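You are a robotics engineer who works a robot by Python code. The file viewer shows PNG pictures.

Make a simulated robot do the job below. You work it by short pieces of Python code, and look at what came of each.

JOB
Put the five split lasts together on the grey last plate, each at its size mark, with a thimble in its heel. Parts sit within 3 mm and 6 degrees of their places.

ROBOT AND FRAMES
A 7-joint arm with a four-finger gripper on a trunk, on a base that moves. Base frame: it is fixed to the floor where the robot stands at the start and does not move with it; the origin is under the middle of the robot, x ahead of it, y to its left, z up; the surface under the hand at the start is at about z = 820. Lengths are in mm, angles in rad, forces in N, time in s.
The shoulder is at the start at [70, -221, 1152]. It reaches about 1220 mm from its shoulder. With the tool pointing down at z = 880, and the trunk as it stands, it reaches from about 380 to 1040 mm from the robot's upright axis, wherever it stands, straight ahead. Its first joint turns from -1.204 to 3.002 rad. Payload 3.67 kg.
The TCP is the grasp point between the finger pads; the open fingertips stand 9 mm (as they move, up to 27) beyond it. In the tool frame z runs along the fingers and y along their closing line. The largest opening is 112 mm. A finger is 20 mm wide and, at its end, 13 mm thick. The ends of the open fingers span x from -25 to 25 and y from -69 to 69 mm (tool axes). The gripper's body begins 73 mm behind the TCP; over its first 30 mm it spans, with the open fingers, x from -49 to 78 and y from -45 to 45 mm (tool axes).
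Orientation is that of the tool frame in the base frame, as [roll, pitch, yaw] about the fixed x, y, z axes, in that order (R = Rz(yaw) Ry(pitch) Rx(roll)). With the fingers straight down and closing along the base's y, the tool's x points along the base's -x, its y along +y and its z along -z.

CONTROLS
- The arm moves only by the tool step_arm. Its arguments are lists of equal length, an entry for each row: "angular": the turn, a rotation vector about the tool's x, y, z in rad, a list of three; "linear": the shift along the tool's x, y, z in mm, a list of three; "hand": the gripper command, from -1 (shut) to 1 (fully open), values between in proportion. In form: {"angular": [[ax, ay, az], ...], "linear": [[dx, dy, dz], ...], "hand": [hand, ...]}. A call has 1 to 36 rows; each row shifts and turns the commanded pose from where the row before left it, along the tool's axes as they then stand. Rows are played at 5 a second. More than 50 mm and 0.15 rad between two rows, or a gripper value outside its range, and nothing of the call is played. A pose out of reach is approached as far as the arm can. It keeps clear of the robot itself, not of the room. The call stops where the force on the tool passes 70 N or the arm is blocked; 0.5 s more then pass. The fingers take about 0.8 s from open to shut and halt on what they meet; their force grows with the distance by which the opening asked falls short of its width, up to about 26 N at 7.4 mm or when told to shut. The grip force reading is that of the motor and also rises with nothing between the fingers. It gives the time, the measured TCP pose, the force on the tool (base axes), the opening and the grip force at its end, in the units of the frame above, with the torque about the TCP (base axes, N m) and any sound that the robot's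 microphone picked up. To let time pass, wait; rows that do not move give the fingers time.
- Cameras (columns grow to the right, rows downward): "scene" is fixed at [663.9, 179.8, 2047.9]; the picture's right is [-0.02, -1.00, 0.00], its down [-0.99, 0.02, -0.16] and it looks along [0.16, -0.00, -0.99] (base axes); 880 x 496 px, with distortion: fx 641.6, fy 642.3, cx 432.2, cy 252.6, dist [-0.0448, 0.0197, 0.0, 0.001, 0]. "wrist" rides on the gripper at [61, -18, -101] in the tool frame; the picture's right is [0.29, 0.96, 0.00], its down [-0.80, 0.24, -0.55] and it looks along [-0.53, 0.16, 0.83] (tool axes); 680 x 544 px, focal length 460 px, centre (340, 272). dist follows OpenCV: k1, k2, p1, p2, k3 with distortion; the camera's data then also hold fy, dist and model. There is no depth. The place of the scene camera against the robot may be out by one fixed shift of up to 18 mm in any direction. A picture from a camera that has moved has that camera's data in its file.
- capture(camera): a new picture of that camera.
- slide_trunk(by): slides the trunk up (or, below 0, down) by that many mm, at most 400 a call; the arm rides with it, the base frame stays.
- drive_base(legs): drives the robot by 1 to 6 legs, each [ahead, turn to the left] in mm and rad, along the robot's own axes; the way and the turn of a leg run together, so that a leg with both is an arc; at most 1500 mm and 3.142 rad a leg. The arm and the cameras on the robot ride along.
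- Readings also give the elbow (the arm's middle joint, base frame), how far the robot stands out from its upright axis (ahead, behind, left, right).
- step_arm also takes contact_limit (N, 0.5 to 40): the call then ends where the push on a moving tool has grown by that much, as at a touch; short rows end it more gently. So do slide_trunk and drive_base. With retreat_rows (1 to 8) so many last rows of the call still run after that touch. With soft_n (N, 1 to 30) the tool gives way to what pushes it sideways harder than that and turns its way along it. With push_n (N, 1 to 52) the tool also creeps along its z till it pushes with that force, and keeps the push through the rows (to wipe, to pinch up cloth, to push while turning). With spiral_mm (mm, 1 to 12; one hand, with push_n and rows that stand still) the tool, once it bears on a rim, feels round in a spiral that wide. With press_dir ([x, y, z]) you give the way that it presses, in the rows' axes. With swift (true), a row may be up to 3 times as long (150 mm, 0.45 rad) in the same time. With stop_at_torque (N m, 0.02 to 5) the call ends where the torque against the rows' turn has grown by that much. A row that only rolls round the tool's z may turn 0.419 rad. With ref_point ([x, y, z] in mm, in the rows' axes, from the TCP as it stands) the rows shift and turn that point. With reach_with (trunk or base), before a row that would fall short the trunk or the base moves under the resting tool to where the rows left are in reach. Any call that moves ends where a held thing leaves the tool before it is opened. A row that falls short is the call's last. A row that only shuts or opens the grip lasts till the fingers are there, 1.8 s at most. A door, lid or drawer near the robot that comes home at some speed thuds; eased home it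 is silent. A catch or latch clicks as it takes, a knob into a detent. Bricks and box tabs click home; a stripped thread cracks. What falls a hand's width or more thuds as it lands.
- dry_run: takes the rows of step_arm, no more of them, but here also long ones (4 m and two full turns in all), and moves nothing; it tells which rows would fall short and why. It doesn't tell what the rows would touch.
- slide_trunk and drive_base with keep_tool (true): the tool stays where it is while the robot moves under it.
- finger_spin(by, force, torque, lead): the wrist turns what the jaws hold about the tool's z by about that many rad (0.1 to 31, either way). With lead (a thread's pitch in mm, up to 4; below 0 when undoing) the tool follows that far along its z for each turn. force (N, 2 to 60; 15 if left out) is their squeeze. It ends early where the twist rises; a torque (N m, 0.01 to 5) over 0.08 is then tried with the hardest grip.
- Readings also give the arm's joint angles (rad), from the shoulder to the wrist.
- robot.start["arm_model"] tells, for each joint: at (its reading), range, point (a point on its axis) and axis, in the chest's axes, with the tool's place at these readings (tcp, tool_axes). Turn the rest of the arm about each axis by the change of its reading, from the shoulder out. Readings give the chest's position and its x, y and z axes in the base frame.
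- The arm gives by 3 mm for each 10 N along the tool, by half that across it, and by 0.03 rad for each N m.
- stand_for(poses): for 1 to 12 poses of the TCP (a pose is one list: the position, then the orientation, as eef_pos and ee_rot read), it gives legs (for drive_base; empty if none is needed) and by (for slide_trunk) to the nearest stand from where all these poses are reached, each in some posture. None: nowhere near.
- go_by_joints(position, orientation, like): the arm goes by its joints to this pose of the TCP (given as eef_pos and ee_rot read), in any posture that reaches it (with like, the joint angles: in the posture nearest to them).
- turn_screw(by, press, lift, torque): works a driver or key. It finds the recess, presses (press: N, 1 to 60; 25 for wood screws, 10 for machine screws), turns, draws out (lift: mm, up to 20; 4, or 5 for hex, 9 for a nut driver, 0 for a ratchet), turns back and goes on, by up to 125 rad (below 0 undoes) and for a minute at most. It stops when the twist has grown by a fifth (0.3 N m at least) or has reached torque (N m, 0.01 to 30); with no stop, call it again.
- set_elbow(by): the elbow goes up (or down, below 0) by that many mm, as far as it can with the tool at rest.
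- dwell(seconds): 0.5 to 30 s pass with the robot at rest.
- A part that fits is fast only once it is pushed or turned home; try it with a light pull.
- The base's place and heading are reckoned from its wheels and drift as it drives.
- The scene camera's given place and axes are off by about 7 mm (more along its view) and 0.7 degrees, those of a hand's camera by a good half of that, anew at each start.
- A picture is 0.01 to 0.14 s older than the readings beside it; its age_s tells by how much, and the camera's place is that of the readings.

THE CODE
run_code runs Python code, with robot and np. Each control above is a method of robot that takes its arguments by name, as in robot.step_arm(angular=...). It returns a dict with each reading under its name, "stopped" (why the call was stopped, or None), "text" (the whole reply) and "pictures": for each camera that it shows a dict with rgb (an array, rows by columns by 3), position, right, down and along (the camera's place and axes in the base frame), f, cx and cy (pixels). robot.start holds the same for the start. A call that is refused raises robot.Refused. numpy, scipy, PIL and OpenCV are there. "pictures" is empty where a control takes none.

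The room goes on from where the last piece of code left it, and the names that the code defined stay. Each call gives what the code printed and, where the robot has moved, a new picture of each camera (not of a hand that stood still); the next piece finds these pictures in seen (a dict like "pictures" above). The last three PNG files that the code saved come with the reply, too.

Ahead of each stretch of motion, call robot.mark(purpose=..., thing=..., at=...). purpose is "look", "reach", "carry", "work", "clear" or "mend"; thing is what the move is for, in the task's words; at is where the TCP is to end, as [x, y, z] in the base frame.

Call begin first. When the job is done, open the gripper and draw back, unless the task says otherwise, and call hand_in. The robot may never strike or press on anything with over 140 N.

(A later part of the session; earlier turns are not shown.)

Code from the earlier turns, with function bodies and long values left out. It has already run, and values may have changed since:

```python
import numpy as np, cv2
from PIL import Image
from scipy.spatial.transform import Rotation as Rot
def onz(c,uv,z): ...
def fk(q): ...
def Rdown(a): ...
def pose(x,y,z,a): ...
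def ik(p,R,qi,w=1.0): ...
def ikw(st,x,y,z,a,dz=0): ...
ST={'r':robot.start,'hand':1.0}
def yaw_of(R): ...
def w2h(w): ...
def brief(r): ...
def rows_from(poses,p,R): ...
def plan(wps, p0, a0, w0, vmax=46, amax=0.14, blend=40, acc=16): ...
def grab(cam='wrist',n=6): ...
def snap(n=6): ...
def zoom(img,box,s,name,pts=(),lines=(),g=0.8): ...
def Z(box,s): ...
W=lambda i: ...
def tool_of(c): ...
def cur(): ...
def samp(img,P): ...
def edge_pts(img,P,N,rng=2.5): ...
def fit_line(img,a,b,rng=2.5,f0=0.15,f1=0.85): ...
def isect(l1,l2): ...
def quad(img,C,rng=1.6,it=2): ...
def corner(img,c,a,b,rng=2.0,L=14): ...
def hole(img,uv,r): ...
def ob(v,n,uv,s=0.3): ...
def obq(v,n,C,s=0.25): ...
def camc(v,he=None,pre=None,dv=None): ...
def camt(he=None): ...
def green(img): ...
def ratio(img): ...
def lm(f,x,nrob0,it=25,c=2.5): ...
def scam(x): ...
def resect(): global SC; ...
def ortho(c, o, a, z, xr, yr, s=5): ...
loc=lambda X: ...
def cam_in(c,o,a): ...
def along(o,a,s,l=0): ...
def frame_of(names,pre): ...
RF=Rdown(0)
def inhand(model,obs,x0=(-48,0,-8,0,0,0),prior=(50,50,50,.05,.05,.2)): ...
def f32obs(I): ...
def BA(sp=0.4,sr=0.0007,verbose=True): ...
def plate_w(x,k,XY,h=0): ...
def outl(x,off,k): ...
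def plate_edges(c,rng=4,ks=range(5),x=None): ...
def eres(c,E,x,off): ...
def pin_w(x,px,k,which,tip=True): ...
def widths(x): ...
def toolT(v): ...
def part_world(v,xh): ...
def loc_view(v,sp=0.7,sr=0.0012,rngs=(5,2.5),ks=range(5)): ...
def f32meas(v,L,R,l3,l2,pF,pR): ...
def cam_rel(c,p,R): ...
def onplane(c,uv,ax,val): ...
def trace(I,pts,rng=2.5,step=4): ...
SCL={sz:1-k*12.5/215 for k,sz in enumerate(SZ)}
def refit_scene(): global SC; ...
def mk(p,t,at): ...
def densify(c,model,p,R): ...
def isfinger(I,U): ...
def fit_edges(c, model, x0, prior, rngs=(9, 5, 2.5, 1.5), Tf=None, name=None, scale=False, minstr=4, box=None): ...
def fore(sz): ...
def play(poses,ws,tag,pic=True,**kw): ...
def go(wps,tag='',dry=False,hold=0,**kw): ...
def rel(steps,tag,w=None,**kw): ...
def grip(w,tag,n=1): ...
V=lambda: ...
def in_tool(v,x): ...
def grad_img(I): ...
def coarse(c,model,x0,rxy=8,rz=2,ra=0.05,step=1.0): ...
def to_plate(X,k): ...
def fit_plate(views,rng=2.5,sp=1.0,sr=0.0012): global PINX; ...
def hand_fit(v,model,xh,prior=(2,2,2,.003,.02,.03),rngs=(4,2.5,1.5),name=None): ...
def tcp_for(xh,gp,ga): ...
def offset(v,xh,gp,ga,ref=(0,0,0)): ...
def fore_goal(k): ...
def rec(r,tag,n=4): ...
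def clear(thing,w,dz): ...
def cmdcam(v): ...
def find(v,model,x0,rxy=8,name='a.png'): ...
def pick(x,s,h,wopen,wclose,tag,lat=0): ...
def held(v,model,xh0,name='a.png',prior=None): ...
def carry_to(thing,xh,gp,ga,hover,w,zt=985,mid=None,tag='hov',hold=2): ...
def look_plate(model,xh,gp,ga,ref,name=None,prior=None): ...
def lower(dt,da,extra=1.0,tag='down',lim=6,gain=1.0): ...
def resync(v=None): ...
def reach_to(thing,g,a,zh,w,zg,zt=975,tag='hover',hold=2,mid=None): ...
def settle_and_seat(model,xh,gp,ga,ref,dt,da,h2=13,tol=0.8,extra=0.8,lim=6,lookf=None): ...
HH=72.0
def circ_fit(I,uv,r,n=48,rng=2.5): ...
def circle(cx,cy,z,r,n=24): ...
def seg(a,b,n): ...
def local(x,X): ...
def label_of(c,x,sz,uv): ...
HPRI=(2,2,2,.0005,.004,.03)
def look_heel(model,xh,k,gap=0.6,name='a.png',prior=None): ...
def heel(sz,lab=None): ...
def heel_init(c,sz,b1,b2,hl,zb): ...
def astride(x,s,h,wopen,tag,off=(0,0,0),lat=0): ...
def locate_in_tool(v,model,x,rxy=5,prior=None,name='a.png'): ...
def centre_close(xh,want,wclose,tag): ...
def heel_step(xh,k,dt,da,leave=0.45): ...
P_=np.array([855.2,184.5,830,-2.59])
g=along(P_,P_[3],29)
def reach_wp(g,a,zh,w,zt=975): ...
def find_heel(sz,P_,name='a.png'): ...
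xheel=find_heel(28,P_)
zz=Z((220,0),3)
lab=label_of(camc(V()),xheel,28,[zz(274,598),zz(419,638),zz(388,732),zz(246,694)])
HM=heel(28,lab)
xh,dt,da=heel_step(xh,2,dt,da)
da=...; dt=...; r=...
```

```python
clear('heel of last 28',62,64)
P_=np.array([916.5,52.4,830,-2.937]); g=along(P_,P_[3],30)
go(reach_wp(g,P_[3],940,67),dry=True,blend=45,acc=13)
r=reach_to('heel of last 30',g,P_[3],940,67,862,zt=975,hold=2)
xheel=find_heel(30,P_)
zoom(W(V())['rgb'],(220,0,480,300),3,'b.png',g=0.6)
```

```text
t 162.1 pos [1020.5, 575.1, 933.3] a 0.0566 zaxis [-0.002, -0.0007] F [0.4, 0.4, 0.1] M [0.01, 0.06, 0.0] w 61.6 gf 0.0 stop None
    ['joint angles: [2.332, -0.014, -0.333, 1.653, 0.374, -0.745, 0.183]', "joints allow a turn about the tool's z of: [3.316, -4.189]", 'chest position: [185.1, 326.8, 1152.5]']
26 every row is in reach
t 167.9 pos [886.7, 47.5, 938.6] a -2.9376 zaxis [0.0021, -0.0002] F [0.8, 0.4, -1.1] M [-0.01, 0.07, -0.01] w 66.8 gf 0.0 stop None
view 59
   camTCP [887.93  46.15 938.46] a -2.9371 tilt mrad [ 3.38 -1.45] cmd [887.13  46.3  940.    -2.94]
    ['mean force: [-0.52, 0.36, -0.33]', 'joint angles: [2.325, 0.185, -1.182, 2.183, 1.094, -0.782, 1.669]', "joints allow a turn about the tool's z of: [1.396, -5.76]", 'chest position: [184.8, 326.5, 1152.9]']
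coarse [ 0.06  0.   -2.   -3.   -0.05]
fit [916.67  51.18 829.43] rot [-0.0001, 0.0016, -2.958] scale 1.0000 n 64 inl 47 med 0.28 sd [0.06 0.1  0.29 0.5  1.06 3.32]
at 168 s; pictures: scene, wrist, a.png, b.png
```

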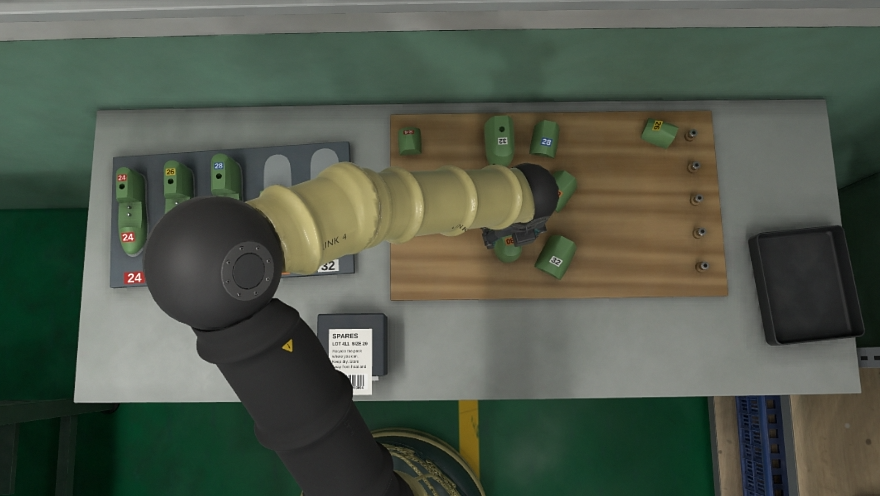

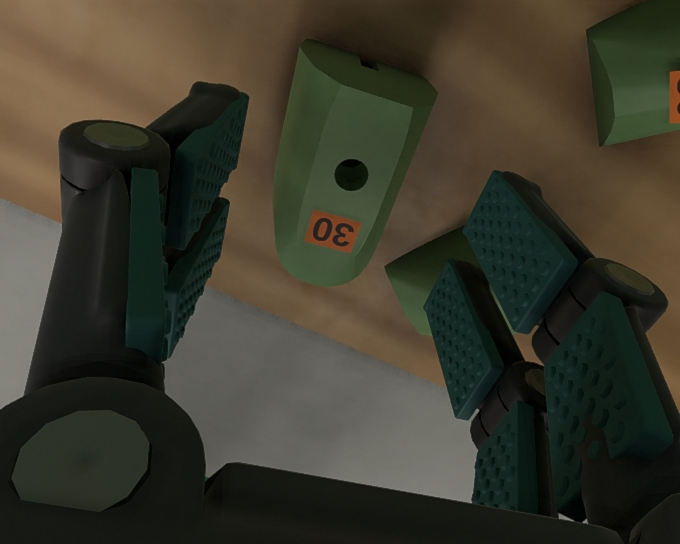

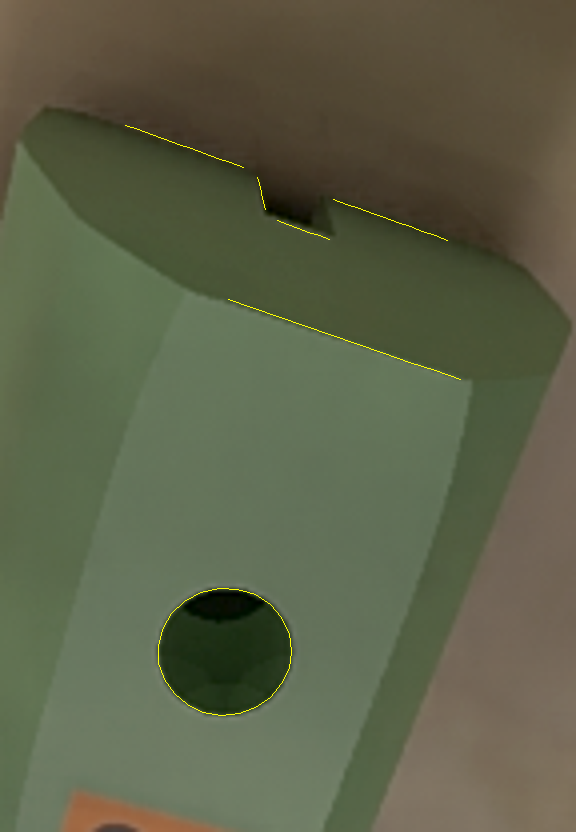

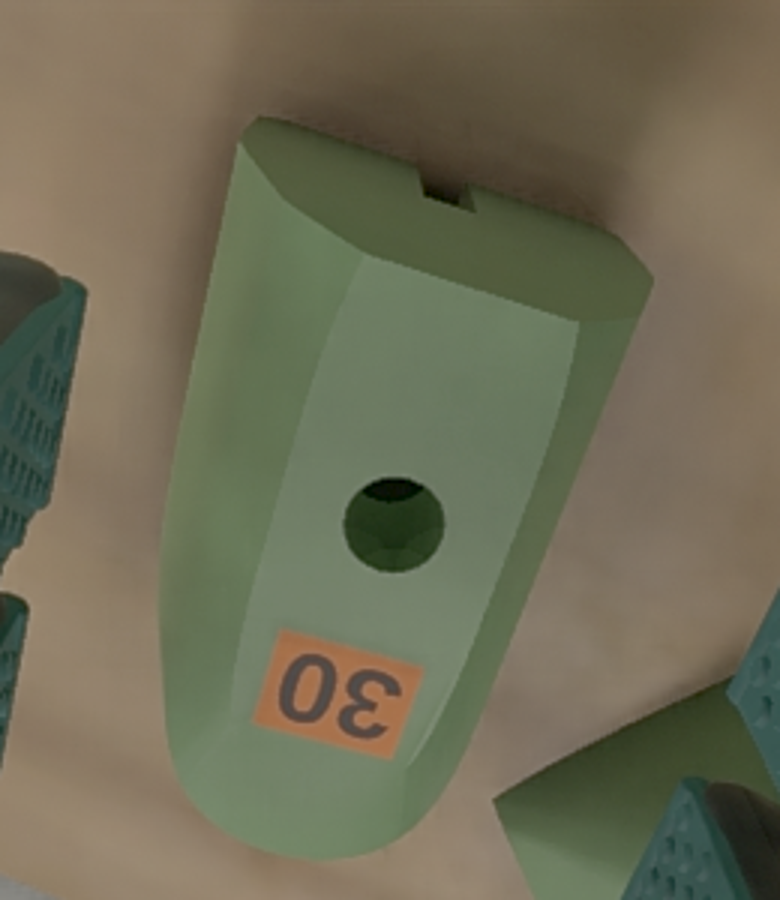

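```python
zz=Z((220,0),3)
lab=label_of(camc(V()),xheel,30,[zz(281,630),zz(425,668),zz(392,760),zz(252,722)]); HM=heel(30,lab)
L_=local(xheel,onz(camc(V()),[zz(494,799),zz(728,679)],830)); print(L_)
if L_[0,0]>70 and L_[1,1]>58:
    r=pick(xheel,29.5,35,66,39,'h30 closed')
    xh=held(V(),HM,np.array([29.5,0,34,0,0,0]),name='b.png',prior=HPRI)
```

```text
label [[41.5, -8.2], [41.1, 9.0], [54.0, 9.3], [54.1, -8.1]]
[[94.7  44.12  0.73]
 [59.58 73.49  0.68]]
t 170.1 pos [888.7, 45.5, 861.7] a -2.9516 zaxis [-0.0005, 0.0025] F [0.3, 1.5, -0.5] M [-0.02, -0.06, 0.01] w 52.5 gf 25.6 stop None
view 60
   camTCP [887.88  44.79 862.36] a -2.9526 tilt mrad [-0.42  2.25] cmd [887.66  45.79 864.43  -2.96]
    ['mean force: [0.13, 0.48, 0.1]', 'joint angles: [2.278, 0.298, -1.07, 2.168, 1.215, -0.661, 1.592]', "joints allow a turn about the tool's z of: [1.396, -6.283]", 'chest position: [185.2, 326.6, 1152.0]']
coarse [ 0.06 -2.   -1.    2.   -0.05]
fit [27.69  0.37 31.65] rot [-0.0019, 0.0046, -0.0406] scale 1.0000 n 96 inl 75 med 0.45 sd [0.04 0.06 0.05 0.49 0.63 1.32]
at 170 s; pictures: scene, wrist, b.png
```

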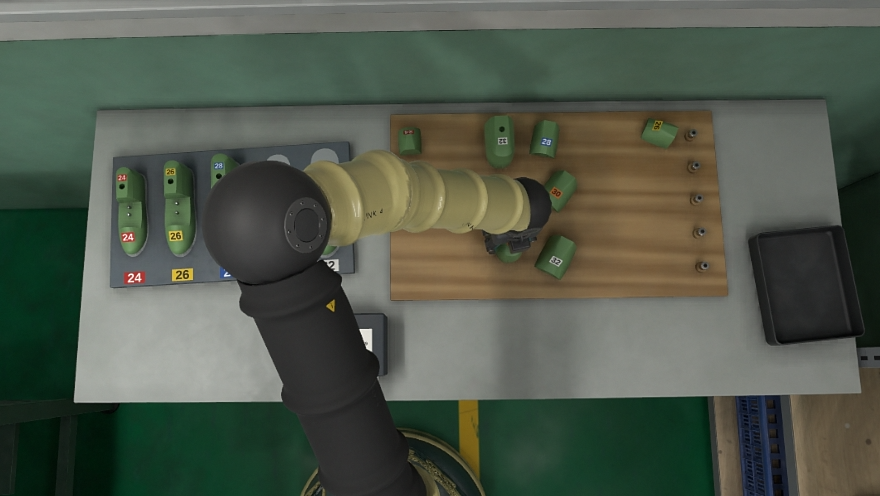

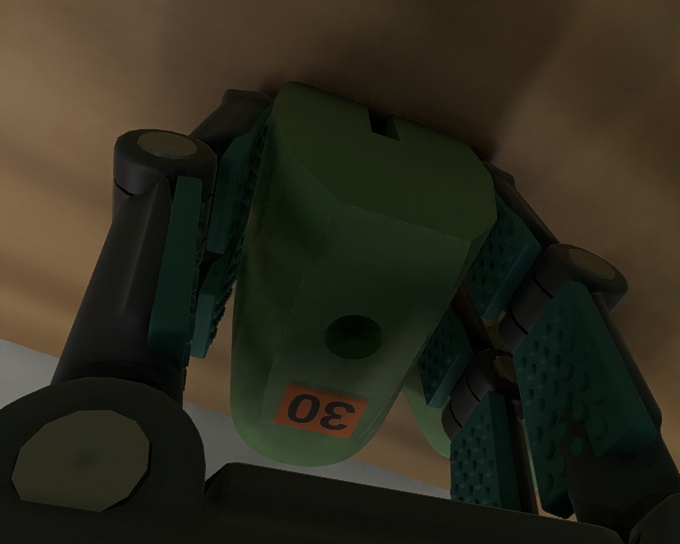

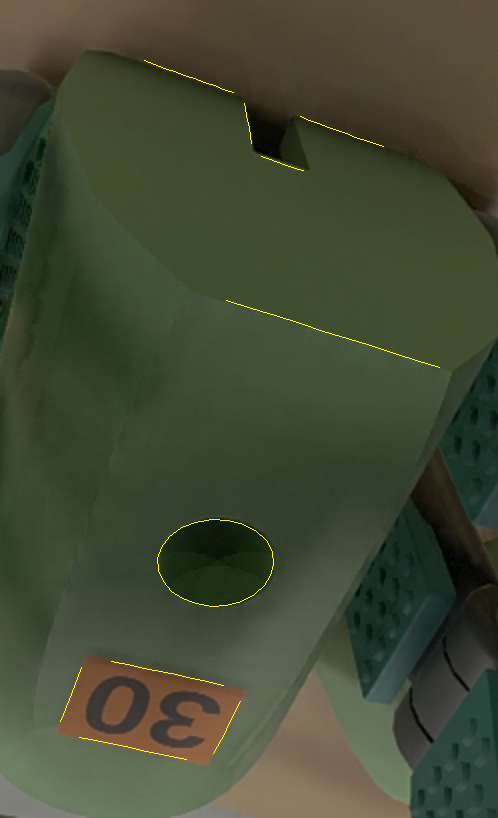

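```python
def symlab(lab):
    x0=lab[:2,0].mean(); x1=lab[2:,0].mean(); w=np.abs(lab[:,1]).mean(); z=lab[:,2].mean(); return np.array([[x0,-w,z],[x0,w,z],[x1,w,z],[x1,-w,z]])
HM=heel(30,symlab(lab)); xh=hand_fit(V(),HM,xh,HPRI)
gp,ga=fore_goal(1); gp=gp+[1.2,0,0]
r=carry_to('heel of last 30',xh,gp,ga,35,39,zt=985,hold=3)
xh=hand_fit(V(),HM,xh,HPRI,name='b.png')
xh,dt,da=look_heel(HM,xh,1)
```

```text
fit [27.68  0.3  31.65] rot [-0.0017, 0.0046, -0.0296] scale 1.0000 n 96 inl 78 med 0.25 sd [0.04 0.06 0.05 0.49 0.58 1.27]
t 176.2 pos [1018.8, 481.3, 902.9] a 0.0506 zaxis [0.0061, -0.0013] F [0.0, -0.4, -1.6] M [-0.03, -0.01, 0.01] w 52.5 gf 25.4 stop None
view 61
   camTCP [1018.89  480.53  903.23] a 0.0534 tilt mrad [ 5.49 -0.04] cmd [1020.19  481.79  906.32    0.05]
    ['mean force: [0.38, -0.12, -2.27]', 'joint angles: [2.363, 0.106, -0.363, 1.777, 0.311, -0.616, 0.103]', "joints allow a turn about the tool's z of: [3.491, -4.189]", 'chest position: [185.0, 326.7, 1152.7]']
fit [27.73  0.28 31.65] rot [-0.0015, 0.0044, -0.0292] scale 1.0000 n 93 inl 80 med 0.26 sd [0.04 0.06 0.05 0.49 0.6  1.28]
loc 61 53 dv [0.73 0.45 0.85] [-0.26 -0.02 -0.47] med px 0.14 sd [0.22 0.1  0.08]
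fit [27.73  0.28 31.65] rot [-0.0013, 0.0044, -0.0291] scale 1.0000 n 93 inl 80 med 0.26 sd [0.04 0.06 0.05 0.49 0.6  1.28]
fit [991.14 480.87 840.36] rot [-0.0, 0.0001, 0.0289] scale 1.0000 n 47 inl 47 med 0.09 sd [0.05 0.06 0.16 1.   1.   1.66]
needs [ -0.34   1.13 -31.92] da 0.0051 roll,pitch mrad [-1.83 -1.09]
at 176 s; pictures: scene, wrist, b.png, a.png
```

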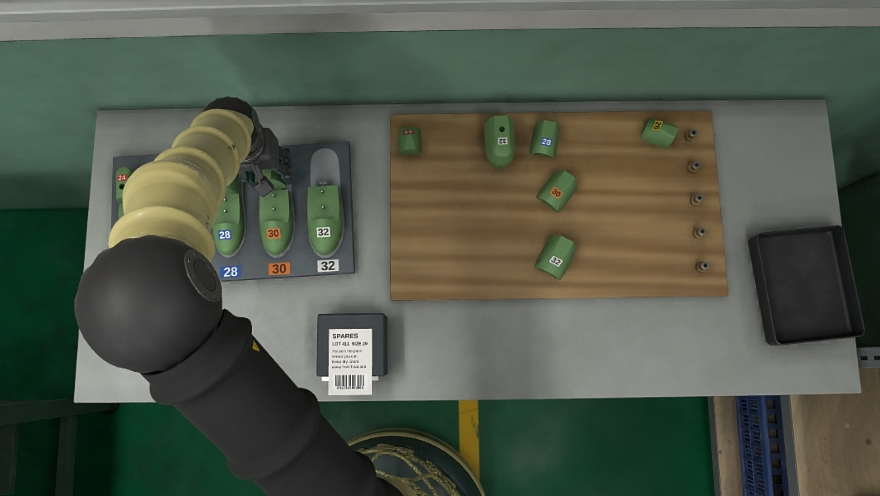

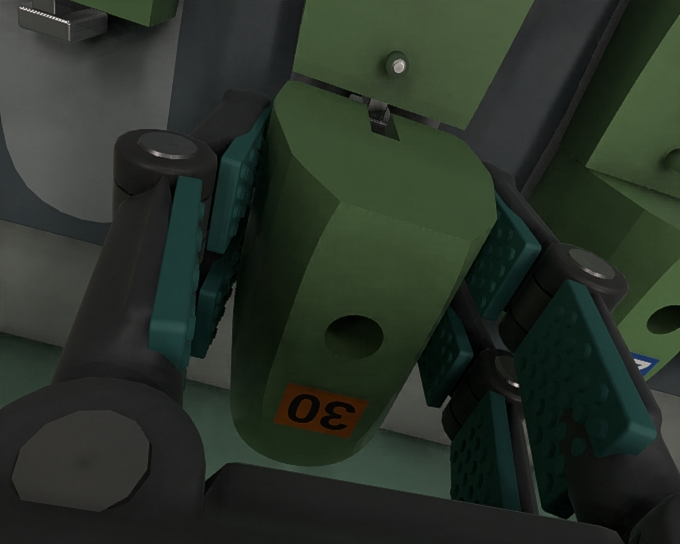

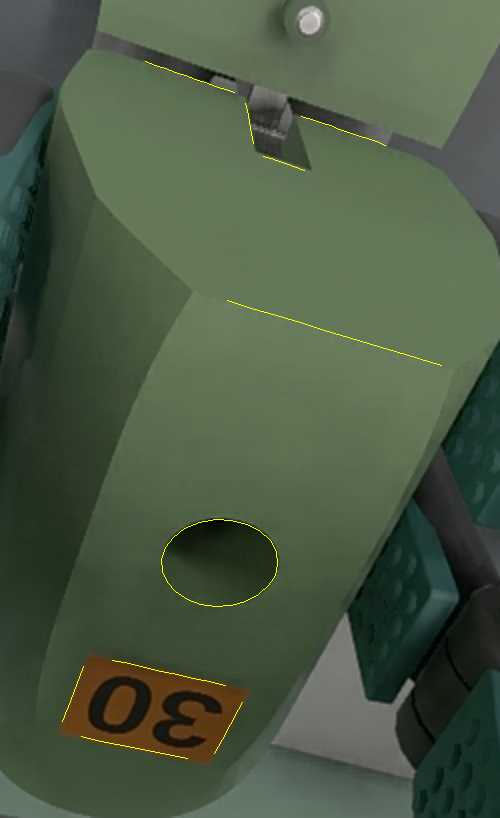

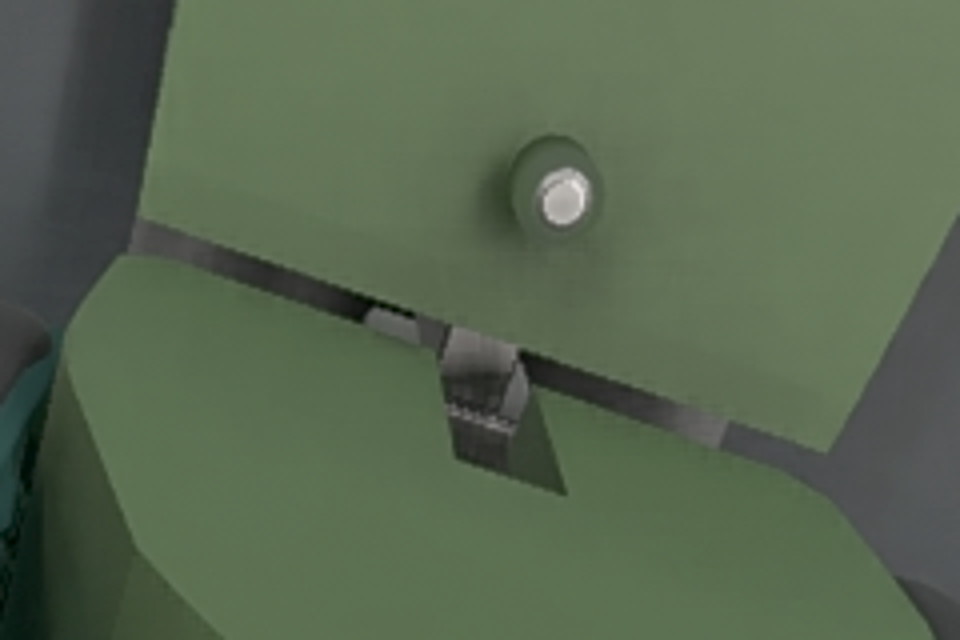

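```python
dt[1]*=0.85
xh,dt,da=heel_step(xh,1,dt,da,leave=0.3)
if np.hypot(dt[0],dt[1])<1.0 and not ST['r']['stopped']:
    r=lower(dt,da,1.5,lim=7,gain=0.9); xh2,dt,da=look_heel(HM[4:],xh,1,name='b.png')
```

```text
t 177.5 pos [1018.6, 481.4, 898.0] a 0.0606 zaxis [0.003, -0.0004] F [-0.2, 0.0, -2.5] M [0.01, 0.03, 0.02] w 52.5 gf 25.9 stop None
view 62
   camTCP [1017.86  480.59  898.15] a 0.0605 tilt mrad [ 2.79 -0.65] cmd [1020.14  482.86  899.83    0.06]
    ['joint angles: [2.356, 0.112, -0.358, 1.777, 0.309, -0.609, 0.096]', "joints allow a turn about the tool's z of: [3.491, -4.189]", 'chest position: [185.1, 326.7, 1152.7]']
loc 62 48 dv [1.34 0.53 0.2 ] [-0.23 -0.15 -0.2 ] med px 0.13 sd [0.22 0.1  0.08]
fit [27.81  0.28 31.62] rot [-0.0013, 0.0052, -0.029] scale 1.0000 n 75 inl 61 med 0.41 sd [0.05 0.04 0.05 0.29 0.67 0.79]
fit [991.27 480.91 840.33] rot [-0.0, 0.0001, 0.0267] scale 1.0000 n 48 inl 47 med 0.14 sd [0.05 0.06 0.15 1.   0.99 1.61]
needs [  0.36   1.21 -26.32] da -0.0047 roll,pitch mrad [-2.35  2.28]
at 178 s; pictures: scene, wrist, a.png
```

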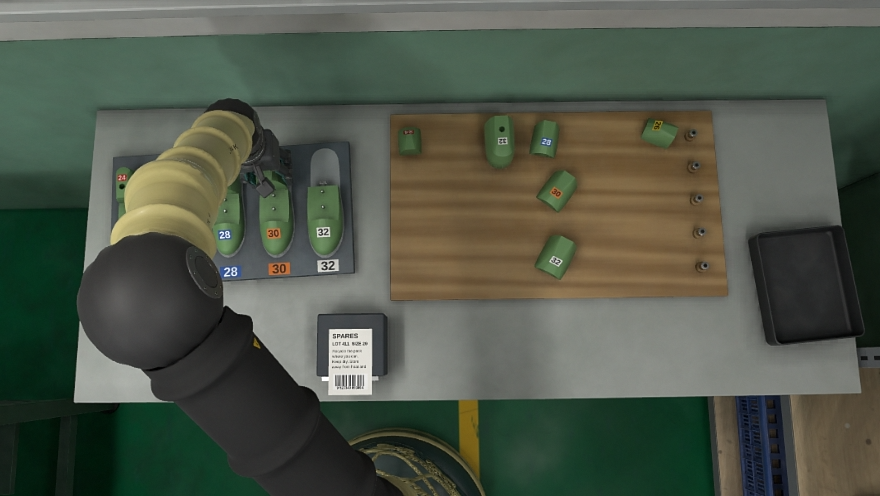

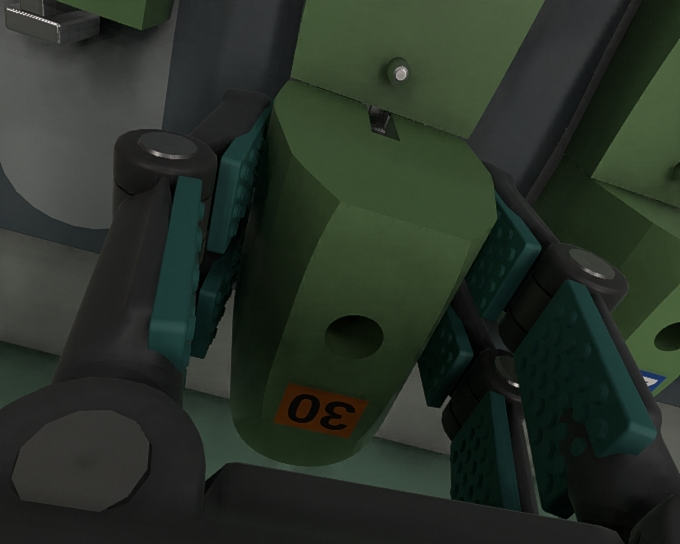

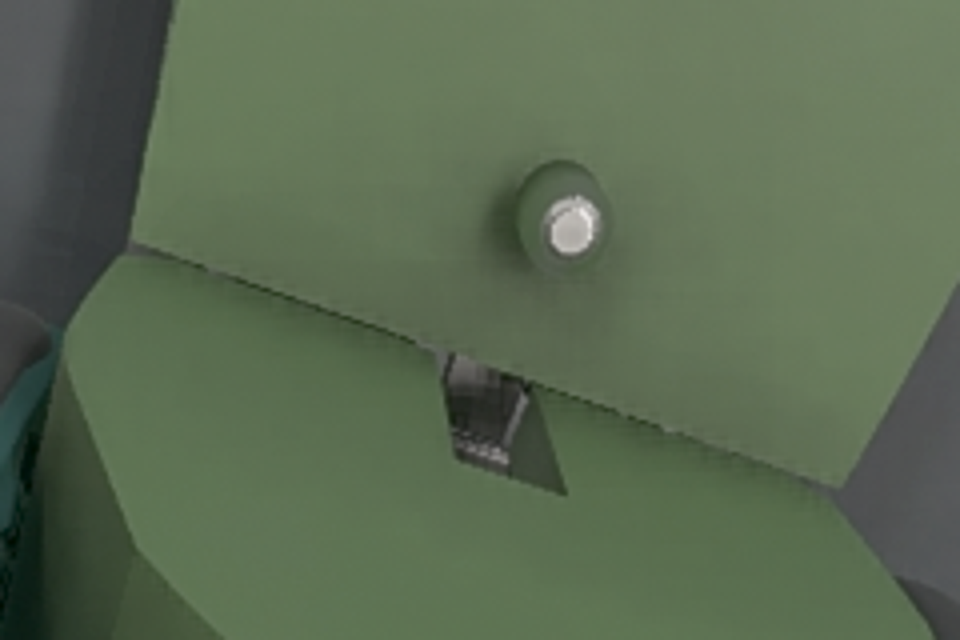

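```python
r=lower(dt,da,1.5,lim=7,gain=0.9); xh2,dt,da=look_heel(HM[4:],xh,1,name='b.png')
```

```text
t 179.8 pos [1019.4, 481.1, 870.5] a 0.0516 zaxis [0.002, 0.0007] F [1.4, -1.5, 1.7] M [0.01, 0.07, 0.03] w 52.5 gf 26.2 stop None
view 63
   camTCP [1018.7   481.57  871.2 ] a 0.0540 tilt mrad [ 0.71 -1.87] cmd [1020.47  483.85  872.02    0.05]
    ['joint angles: [2.314, 0.122, -0.346, 1.768, 0.316, -0.576, 0.099]', "joints allow a turn about the tool's z of: [3.491, -4.189]", 'chest position: [185.1, 326.5, 1152.7]']
loc 63 41 dv [ 0.56  0.51 -0.81] [-0.02  0.06 -0.41] med px 0.15 sd [0.21 0.08 0.06]
fit [27.4   0.3  31.91] rot [-0.0012, 0.0022, -0.0283] scale 1.0000 n 63 inl 57 med 0.30 sd [0.29 0.1  0.21 0.5  2.81 2.08]
fit [991.18 480.88 840.18] rot [-0.0001, 0.0002, 0.0277] scale 1.0000 n 49 inl 49 med 0.14 sd [0.04 0.05 0.1  1.   0.99 1.35]
needs [-0.11  0.04  1.72] da 0.0024 roll,pitch mrad [-3.16  1.55]
at 180 s; pictures: scene, wrist, b.png
```

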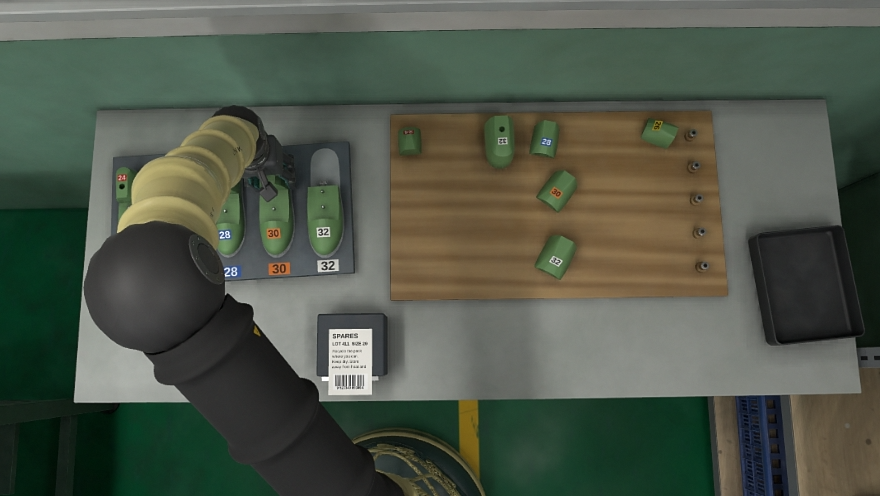

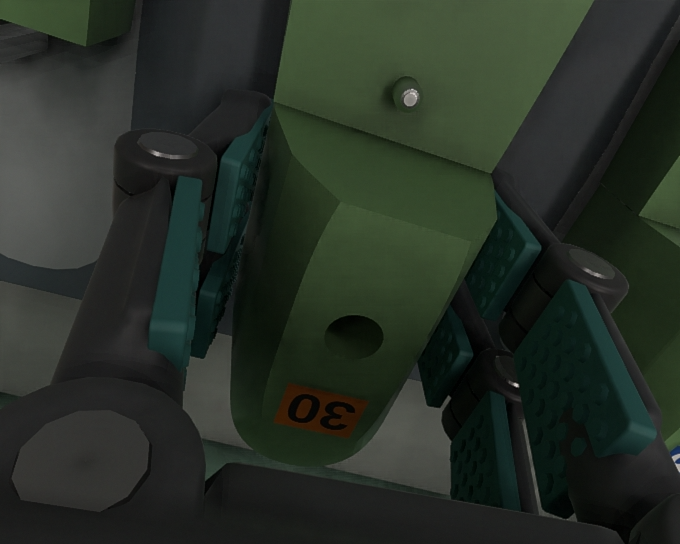

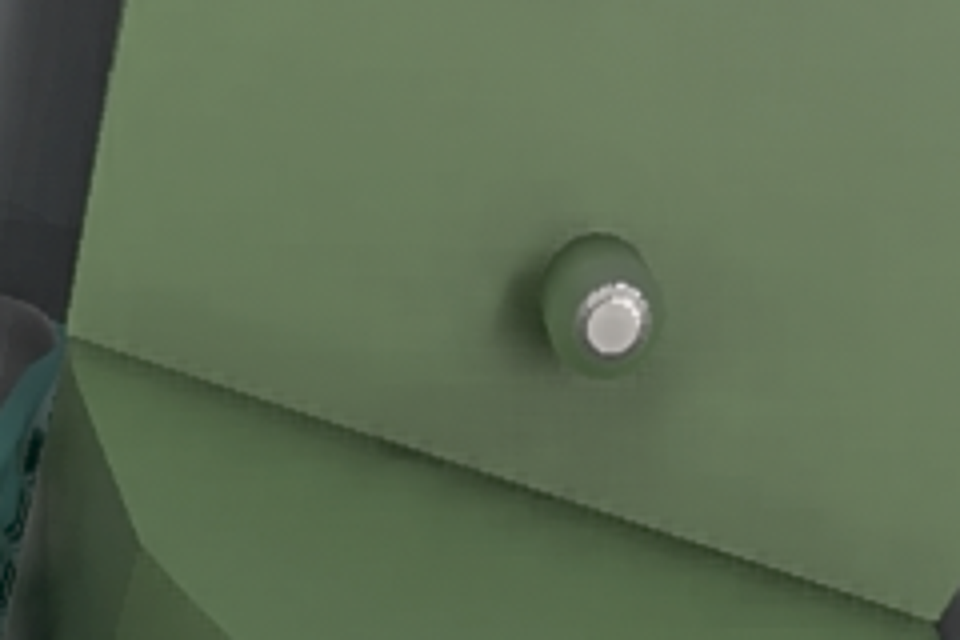

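```python
a_=zoom(SC['rgb'],(0,0,220,230),4,None,g=.7); b_=zoom(SC['rgb'],(760,0,880,230),4,None,g=.7)
im=Image.new('RGB',(1380,920)); im.paste(a_,(0,0)); im.paste(b_,(900,0)); im.save('a.png')
zoom(SC['rgb'],(380,0,620,130),5,'b.png',g=1.2)
print('floor line, scene',onz(SC,[(10,210),(85,208),(850,181)],0))
print('floor line, wrist',onz(camc(37),[(622,246),(678,265)],0),onz(camc(41),[(585,195),(678,232)],0))
print('table far edge',onz(SC,[(97,110),(450,104),(826,99)],820))
for xw in (1185,):
    print(onplane(SC,[(450,32),(450,17),(450,10),(450,3)],0,xw))
```

```text
floor line, scene [[ 1205.42  1600.34     0.  ]
 [ 1201.7   1341.74     0.  ]
 [ 1196.69 -1198.61     0.  ]]
floor line, wrist [[1204.2  1570.68    0.  ]
 [1205.11 1738.44    0.  ]] [[1205.81 1439.      0.  ]
 [1219.72 1718.7    -0.  ]]
table far edge [[1188.6   860.63  820.  ]
 [1168.63  137.95  820.  ]
 [1152.48 -622.91  820.  ]]
[[1185.    140.92 1076.93]
 [1185.    141.58 1123.18]
 [1185.    141.86 1143.42]
 [1185.    142.14 1162.89]]
at 180 s; pictures: a.png, b.png
```

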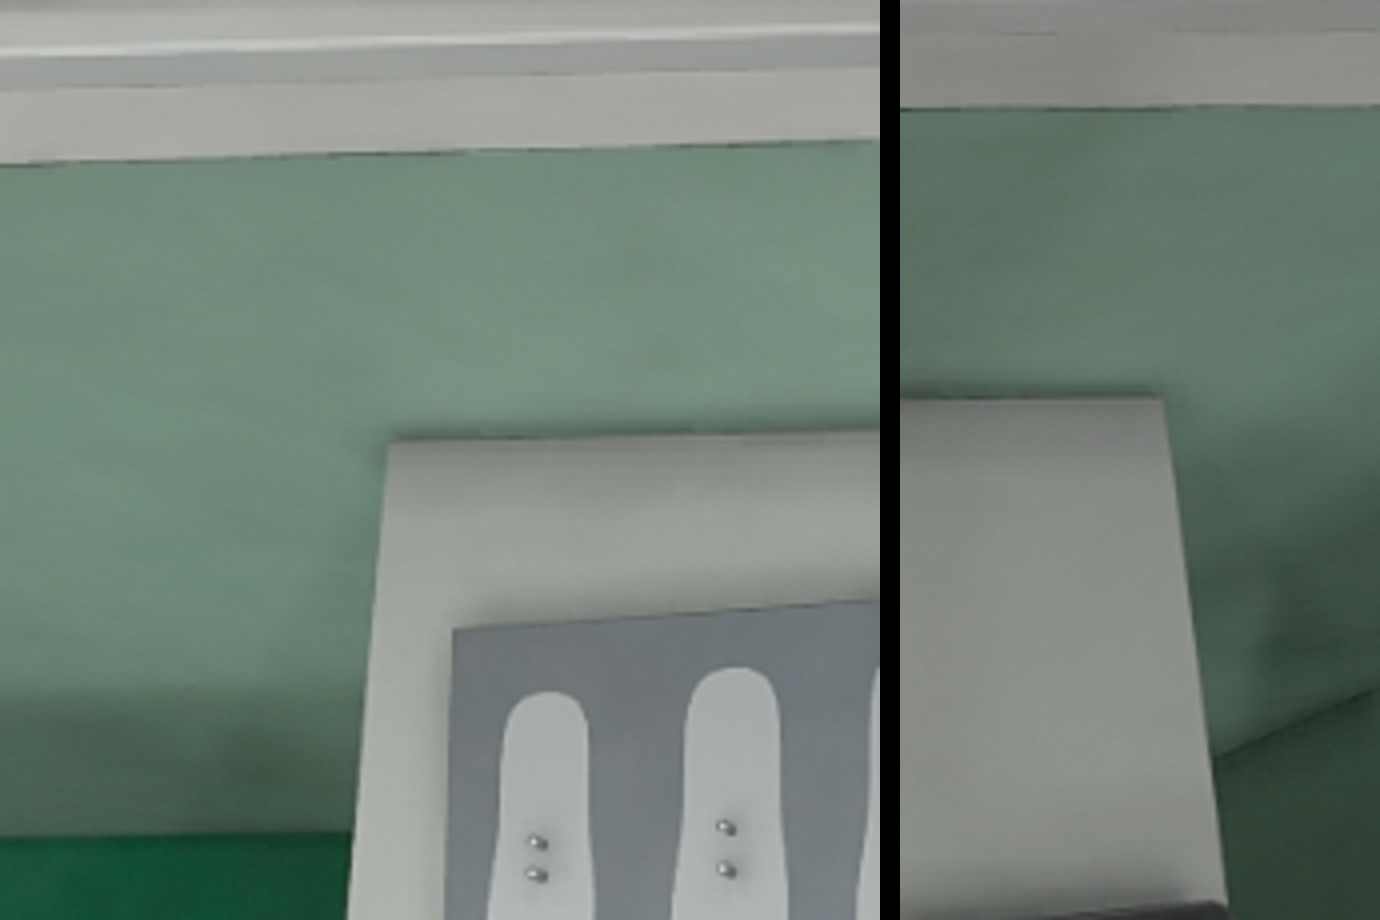

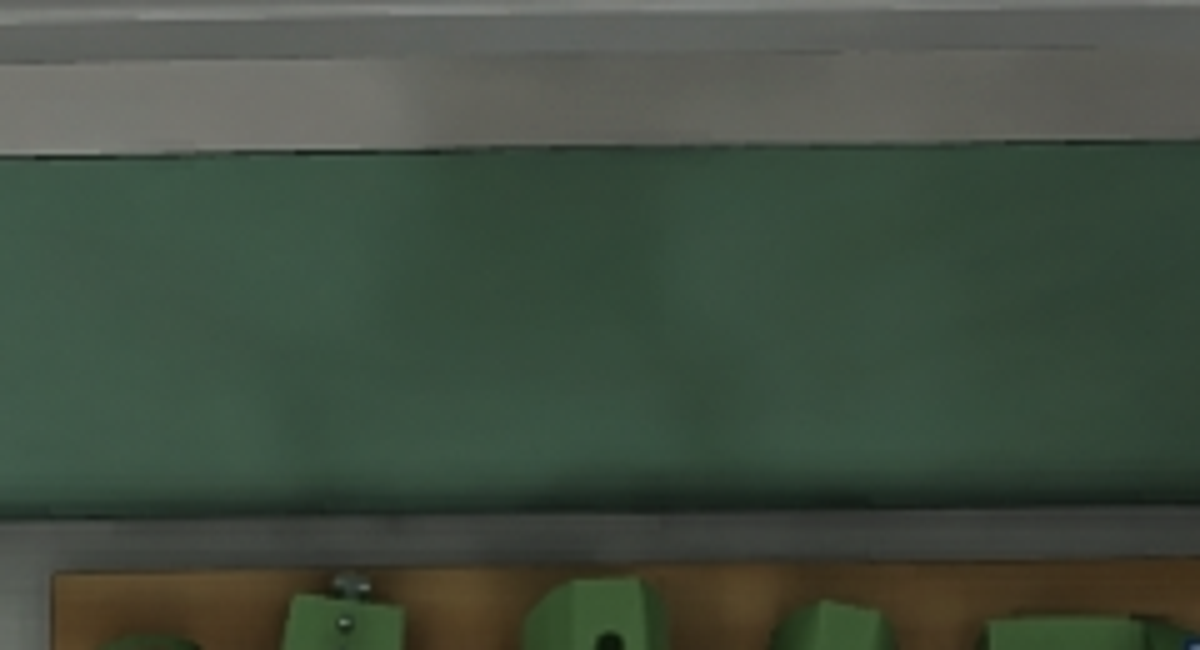

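```python
print('table edge from wrist',onz(camc(33),[(230,275),(410,300)],820))
clear('heel of last 30',65,68)
P_=np.array([1107.8,46.6,830,np.pi]); g=along(P_,P_[3],34); print(g)
r=reach_to('heel of last 32',g,0.0,948,70,865,zt=975,hold=2)
zoom(W(V())['rgb'],(220,0,620,300),3,'b.png',g=0.6)
```

```text
table edge from wrist [[1169.37   98.01  820.  ]
 [1170.55  198.07  820.  ]]
t 181.6 pos [1018.7, 482.1, 938.4] a 0.0536 zaxis [0.0001, -0.0026] F [0.0, -0.3, 0.3] M [0.0, 0.01, 0.02] w 65.4 gf 0.0 stop None
    ['joint angles: [2.409, 0.082, -0.384, 1.777, 0.312, -0.674, 0.103]', "joints allow a turn about the tool's z of: [3.491, -4.189]", 'chest position: [185.7, 326.1, 1153.5]']
(np.float64(1073.8), np.float64(46.60000000000001))
t 184.8 pos [1072.5, 45.3, 948.1] a 0.0036 zaxis [-0.003, -0.0026] F [0.7, 0.4, 0.7] M [0.0, -0.04, 0.0] w 69.8 gf 0.1 stop None
view 65
   camTCP [1072.43   44.5   947.07] a 0.0053 tilt mrad [-4.69 -2.17] cmd [1073.8   46.6  948.    -0. ]
    ['mean force: [0.27, -0.2, 0.01]', 'joint angles: [2.646, 0.56, -0.855, 1.723, 0.077, -0.695, -0.3]', "joints allow a turn about the tool's z of: [4.014, -3.142]", 'chest position: [185.5, 326.2, 1153.4]']
at 185 s; pictures: scene, wrist, b.png
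```

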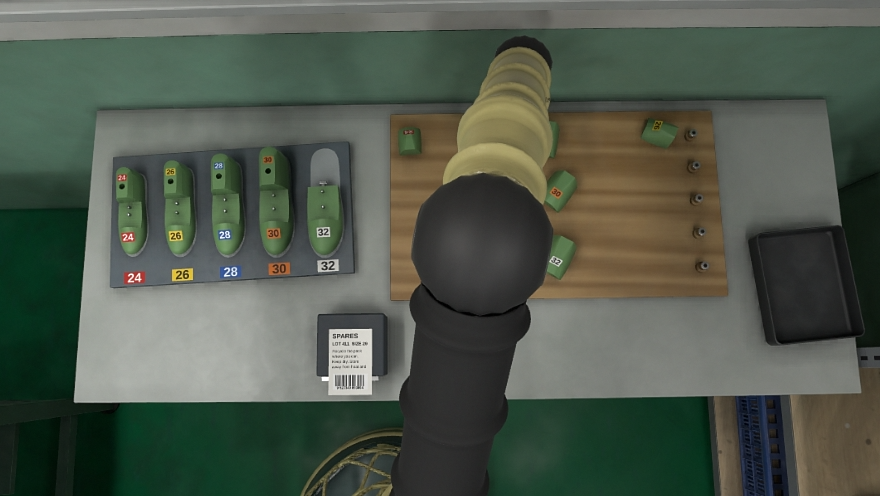

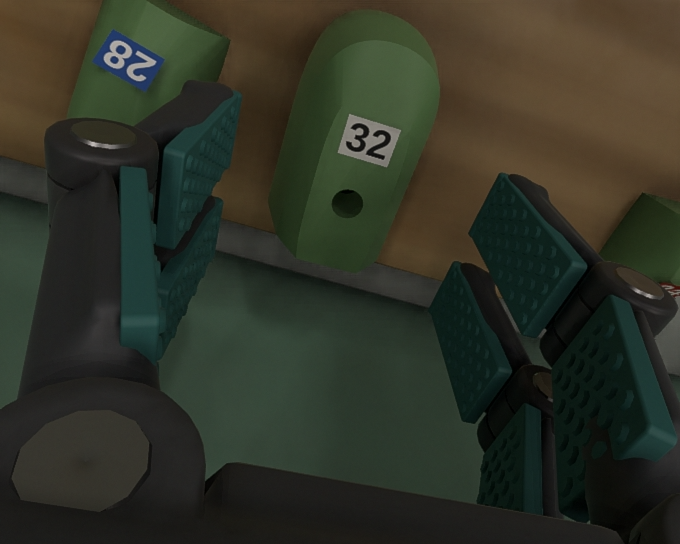

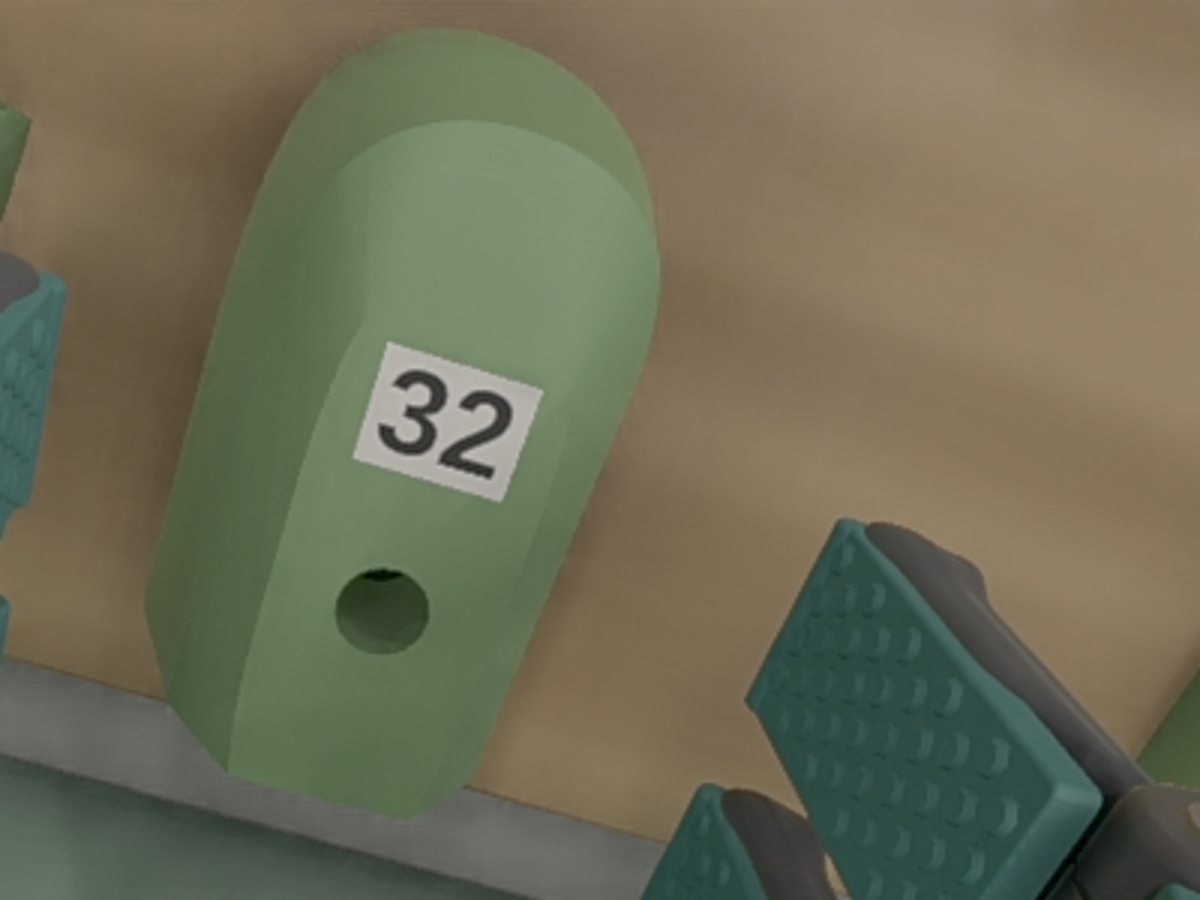

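```python
xh30=np.array([27.73,0.28,31.65,-0.0013,0.0044,-0.0291]); cH=cam_rel(dict(camt(),rgb=W(61)['rgb']),xh30[:3],RF.T@Rot.from_rotvec(xh30[3:]).as_matrix())
zoom(W(61)['rgb'],(255,65,515,255),5,'a.png',g=0.6)
zz=Z((220,0),3); v=65; c=camc(v); I=c['rgb']
q=quad(I,[zz(388,342),zz(544,391),zz(503,502),zz(353,458)]); Q=circ_fit(I,zz(382,611),15)
for z in (900,902,904):
    Lq=onz(c,q,z); Hq=onz(c,Q,z); hc=Hq.mean(0); T_=onz(c,[zz(229,773),zz(412,818)],z)
    print(z,'label',np.linalg.norm(Lq-np.roll(Lq,1,0),axis=1),'r',np.linalg.norm(Hq-hc,axis=1).mean(),'hole',hc,'front',T_.mean(0),np.linalg.norm(T_[0]-T_[1]),'lab c',Lq.mean(0))
```

```text
900 label [13.08 17.45 13.07 17.44] r 5.506309021363637 hole [1081.86   47.45  900.  ] front [1108.57   47.81  900.  ] 24.208272093546167 lab c [1058.67   47.45  900.  ]
902 label [12.9  17.21 12.89 17.2 ] r 5.432091282367627 hole [1080.98   47.14  902.  ] front [1107.33   47.5   902.  ] 23.881976708958792 lab c [1058.1    47.14  902.  ]
904 label [12.73 16.98 12.72 16.97] r 5.357873543371628 hole [1080.1    46.84  904.  ] front [1106.09   47.19  904.  ] 23.55568132437142 lab c [1057.53   46.83  904.  ]
at 185 s; pictures: a.png
```

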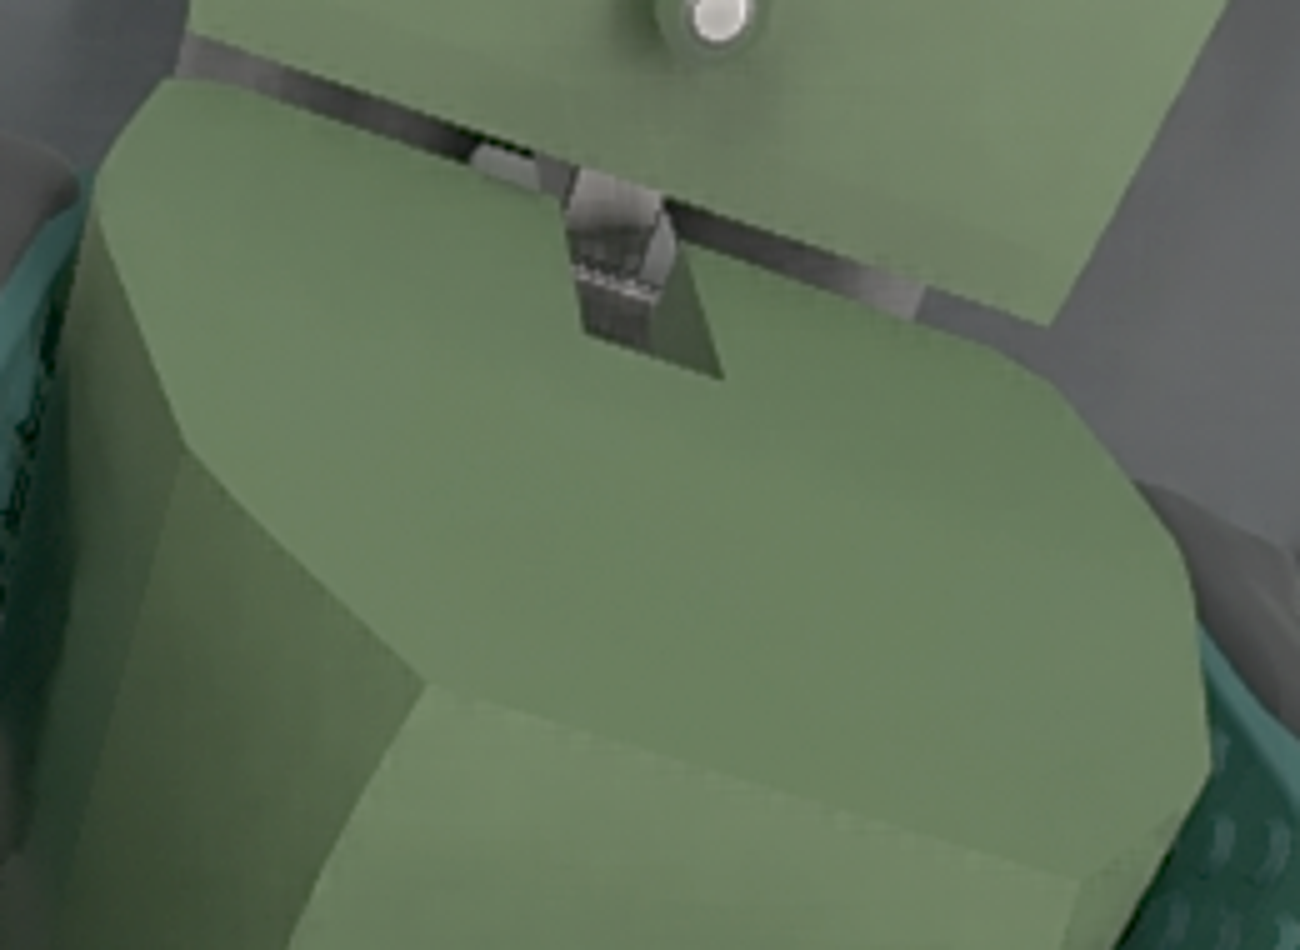

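```python
zp=Z((255,65),5)
print(onplane(cH,[zp(*p) for p in [(228,84),(167,80),(93,185),(184,444),(427,683),(1080,879),(1212,767),(1185,555),(1052,380),(995,347),(586,333),(724,379),(560,203),(683,243)]],0,0)[:,1:]/SCL[30])
e=fit_line(I,zz(229,773),zz(412,818),2); T_=onz(c,e,902); hc=onz(c,Q,902); 
A=np.c_[2*hc[:,:2],np.ones(len(hc))]; s_=np.linalg.lstsq(A,(hc[:,:2]**2).sum(1),rcond=None)[0]; u=(T_[1]-T_[0])[:2]; u/=np.linalg.norm(u); print('hole-front',np.cross(u,s_[:2]-T_[0,:2]),np.arctan2(u[1],u[0]))
Lq=onz(c,q,902.2); print('label edge dirs',[np.arctan2(*(Lq[i]-Lq[i-1])[1::-1]) for i in range(4)])
print('c28 corner',onz(c,[(230,41),(215,80)],830))
```

```text
[[-23.92   0.76]
 [-27.16   4.72]
 [-28.37  29.34]
 [-21.42  58.08]
 [-11.99  72.17]
 [ 11.71  71.97]
 [ 21.37  57.76]
 [ 28.69  30.01]
 [ 27.89   3.27]
 [ 24.84  -0.05]
 [ -3.61  26.41]
 [  3.8   26.33]
 [ -3.7    1.68]
 [  4.12   1.03]]
hole-front 26.744828125403828 1.5724594898021669
label edge dirs [np.float64(-3.139438209969055), np.float64(1.5734251605873681), np.float64(0.0014456304401574028), np.float64(-1.5675512122752169)]
c28 corner [[1055.16  -12.38  830.  ]
 [1072.69  -16.15  830.  ]]
at 185 s; pictures: none, as the robot has not moved
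```

```python
def heel_top(sz,dh,xl,prof=True):
    s=SCL[sz]; H=HH*s
    lab=np.array([[xl-6.45,-8.6,H+.2],[xl-6.45,8.6,H+.2],[xl+6.45,8.6,H+.2],[xl+6.45,-8.6,H+.2]])
    m=[circle(dh,0,H,5.44),seg((0,-10.5*s,H),(0,10.5*s,H),14)]
    for i in range(4): A,B=lab[i],lab[(i+1)%4]; m.append(seg(A+(B-A)*.15,A+(B-A)*.85,10))
    if prof:
        for sg in (1,-1): m.append(seg((0,sg*13*s,70.3*s),(0,sg*20.5*s,59.3*s),8))
        m.append(seg((0,22*s,55.5*s),(0,27.5*s,33.5*s),10))
    return m
flip=lambda m:[l*[-1,-1,1] for l in m]
HM=flip(heel_top(32,26.9,49.8))
xheel=fit_edges(camc(65),HM,np.array([1107.8,47.2,830,0,0,0.002]),[3,3,2,.0005,.002,.03],rngs=(4,2.5,1.5),name='a.png')
r=pick(xheel,-33,35,69,42,'h32 closed')
xh=held(V(),HM,np.array([-33,0,34,0,0,0]),name='b.png',prior=HPRI)
```

```text
fit [1107.87   47.31  829.83] rot [0.0001, 0.0005, 0.0037] scale 1.0000 n 104 inl 103 med 0.12 sd [0.19 0.07 0.16 0.49 1.85 1.69]
t 187.0 pos [1073.1, 44.8, 863.4] a 0.0056 zaxis [0.001, -0.0004] F [-0.3, 2.3, 1.3] M [0.0, -0.09, 0.07] w 55.9 gf 25.7 stop None
view 66
   camTCP [1072.66   45.02  863.56] a 0.0046 tilt mrad [2.44 0.41] cmd [1074.87   47.19  864.83    0.  ]
    ['mean force: [0.06, 0.89, 0.83]', 'joint angles: [2.55, 0.651, -0.791, 1.717, 0.079, -0.572, -0.302]', "joints allow a turn about the tool's z of: [4.014, -3.316]", 'chest position: [185.5, 326.3, 1153.5]']
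coarse [ 0.06  3.    0.    1.   -0.03]
fit [-35.26  -0.25  32.88] rot [-0.0017, 0.0052, -0.0218] scale 1.0000 n 96 inl 89 med 0.16 sd [0.18 0.04 0.06 0.48 1.51 0.98]
at 187 s; pictures: scene, wrist, a.png, b.png
```

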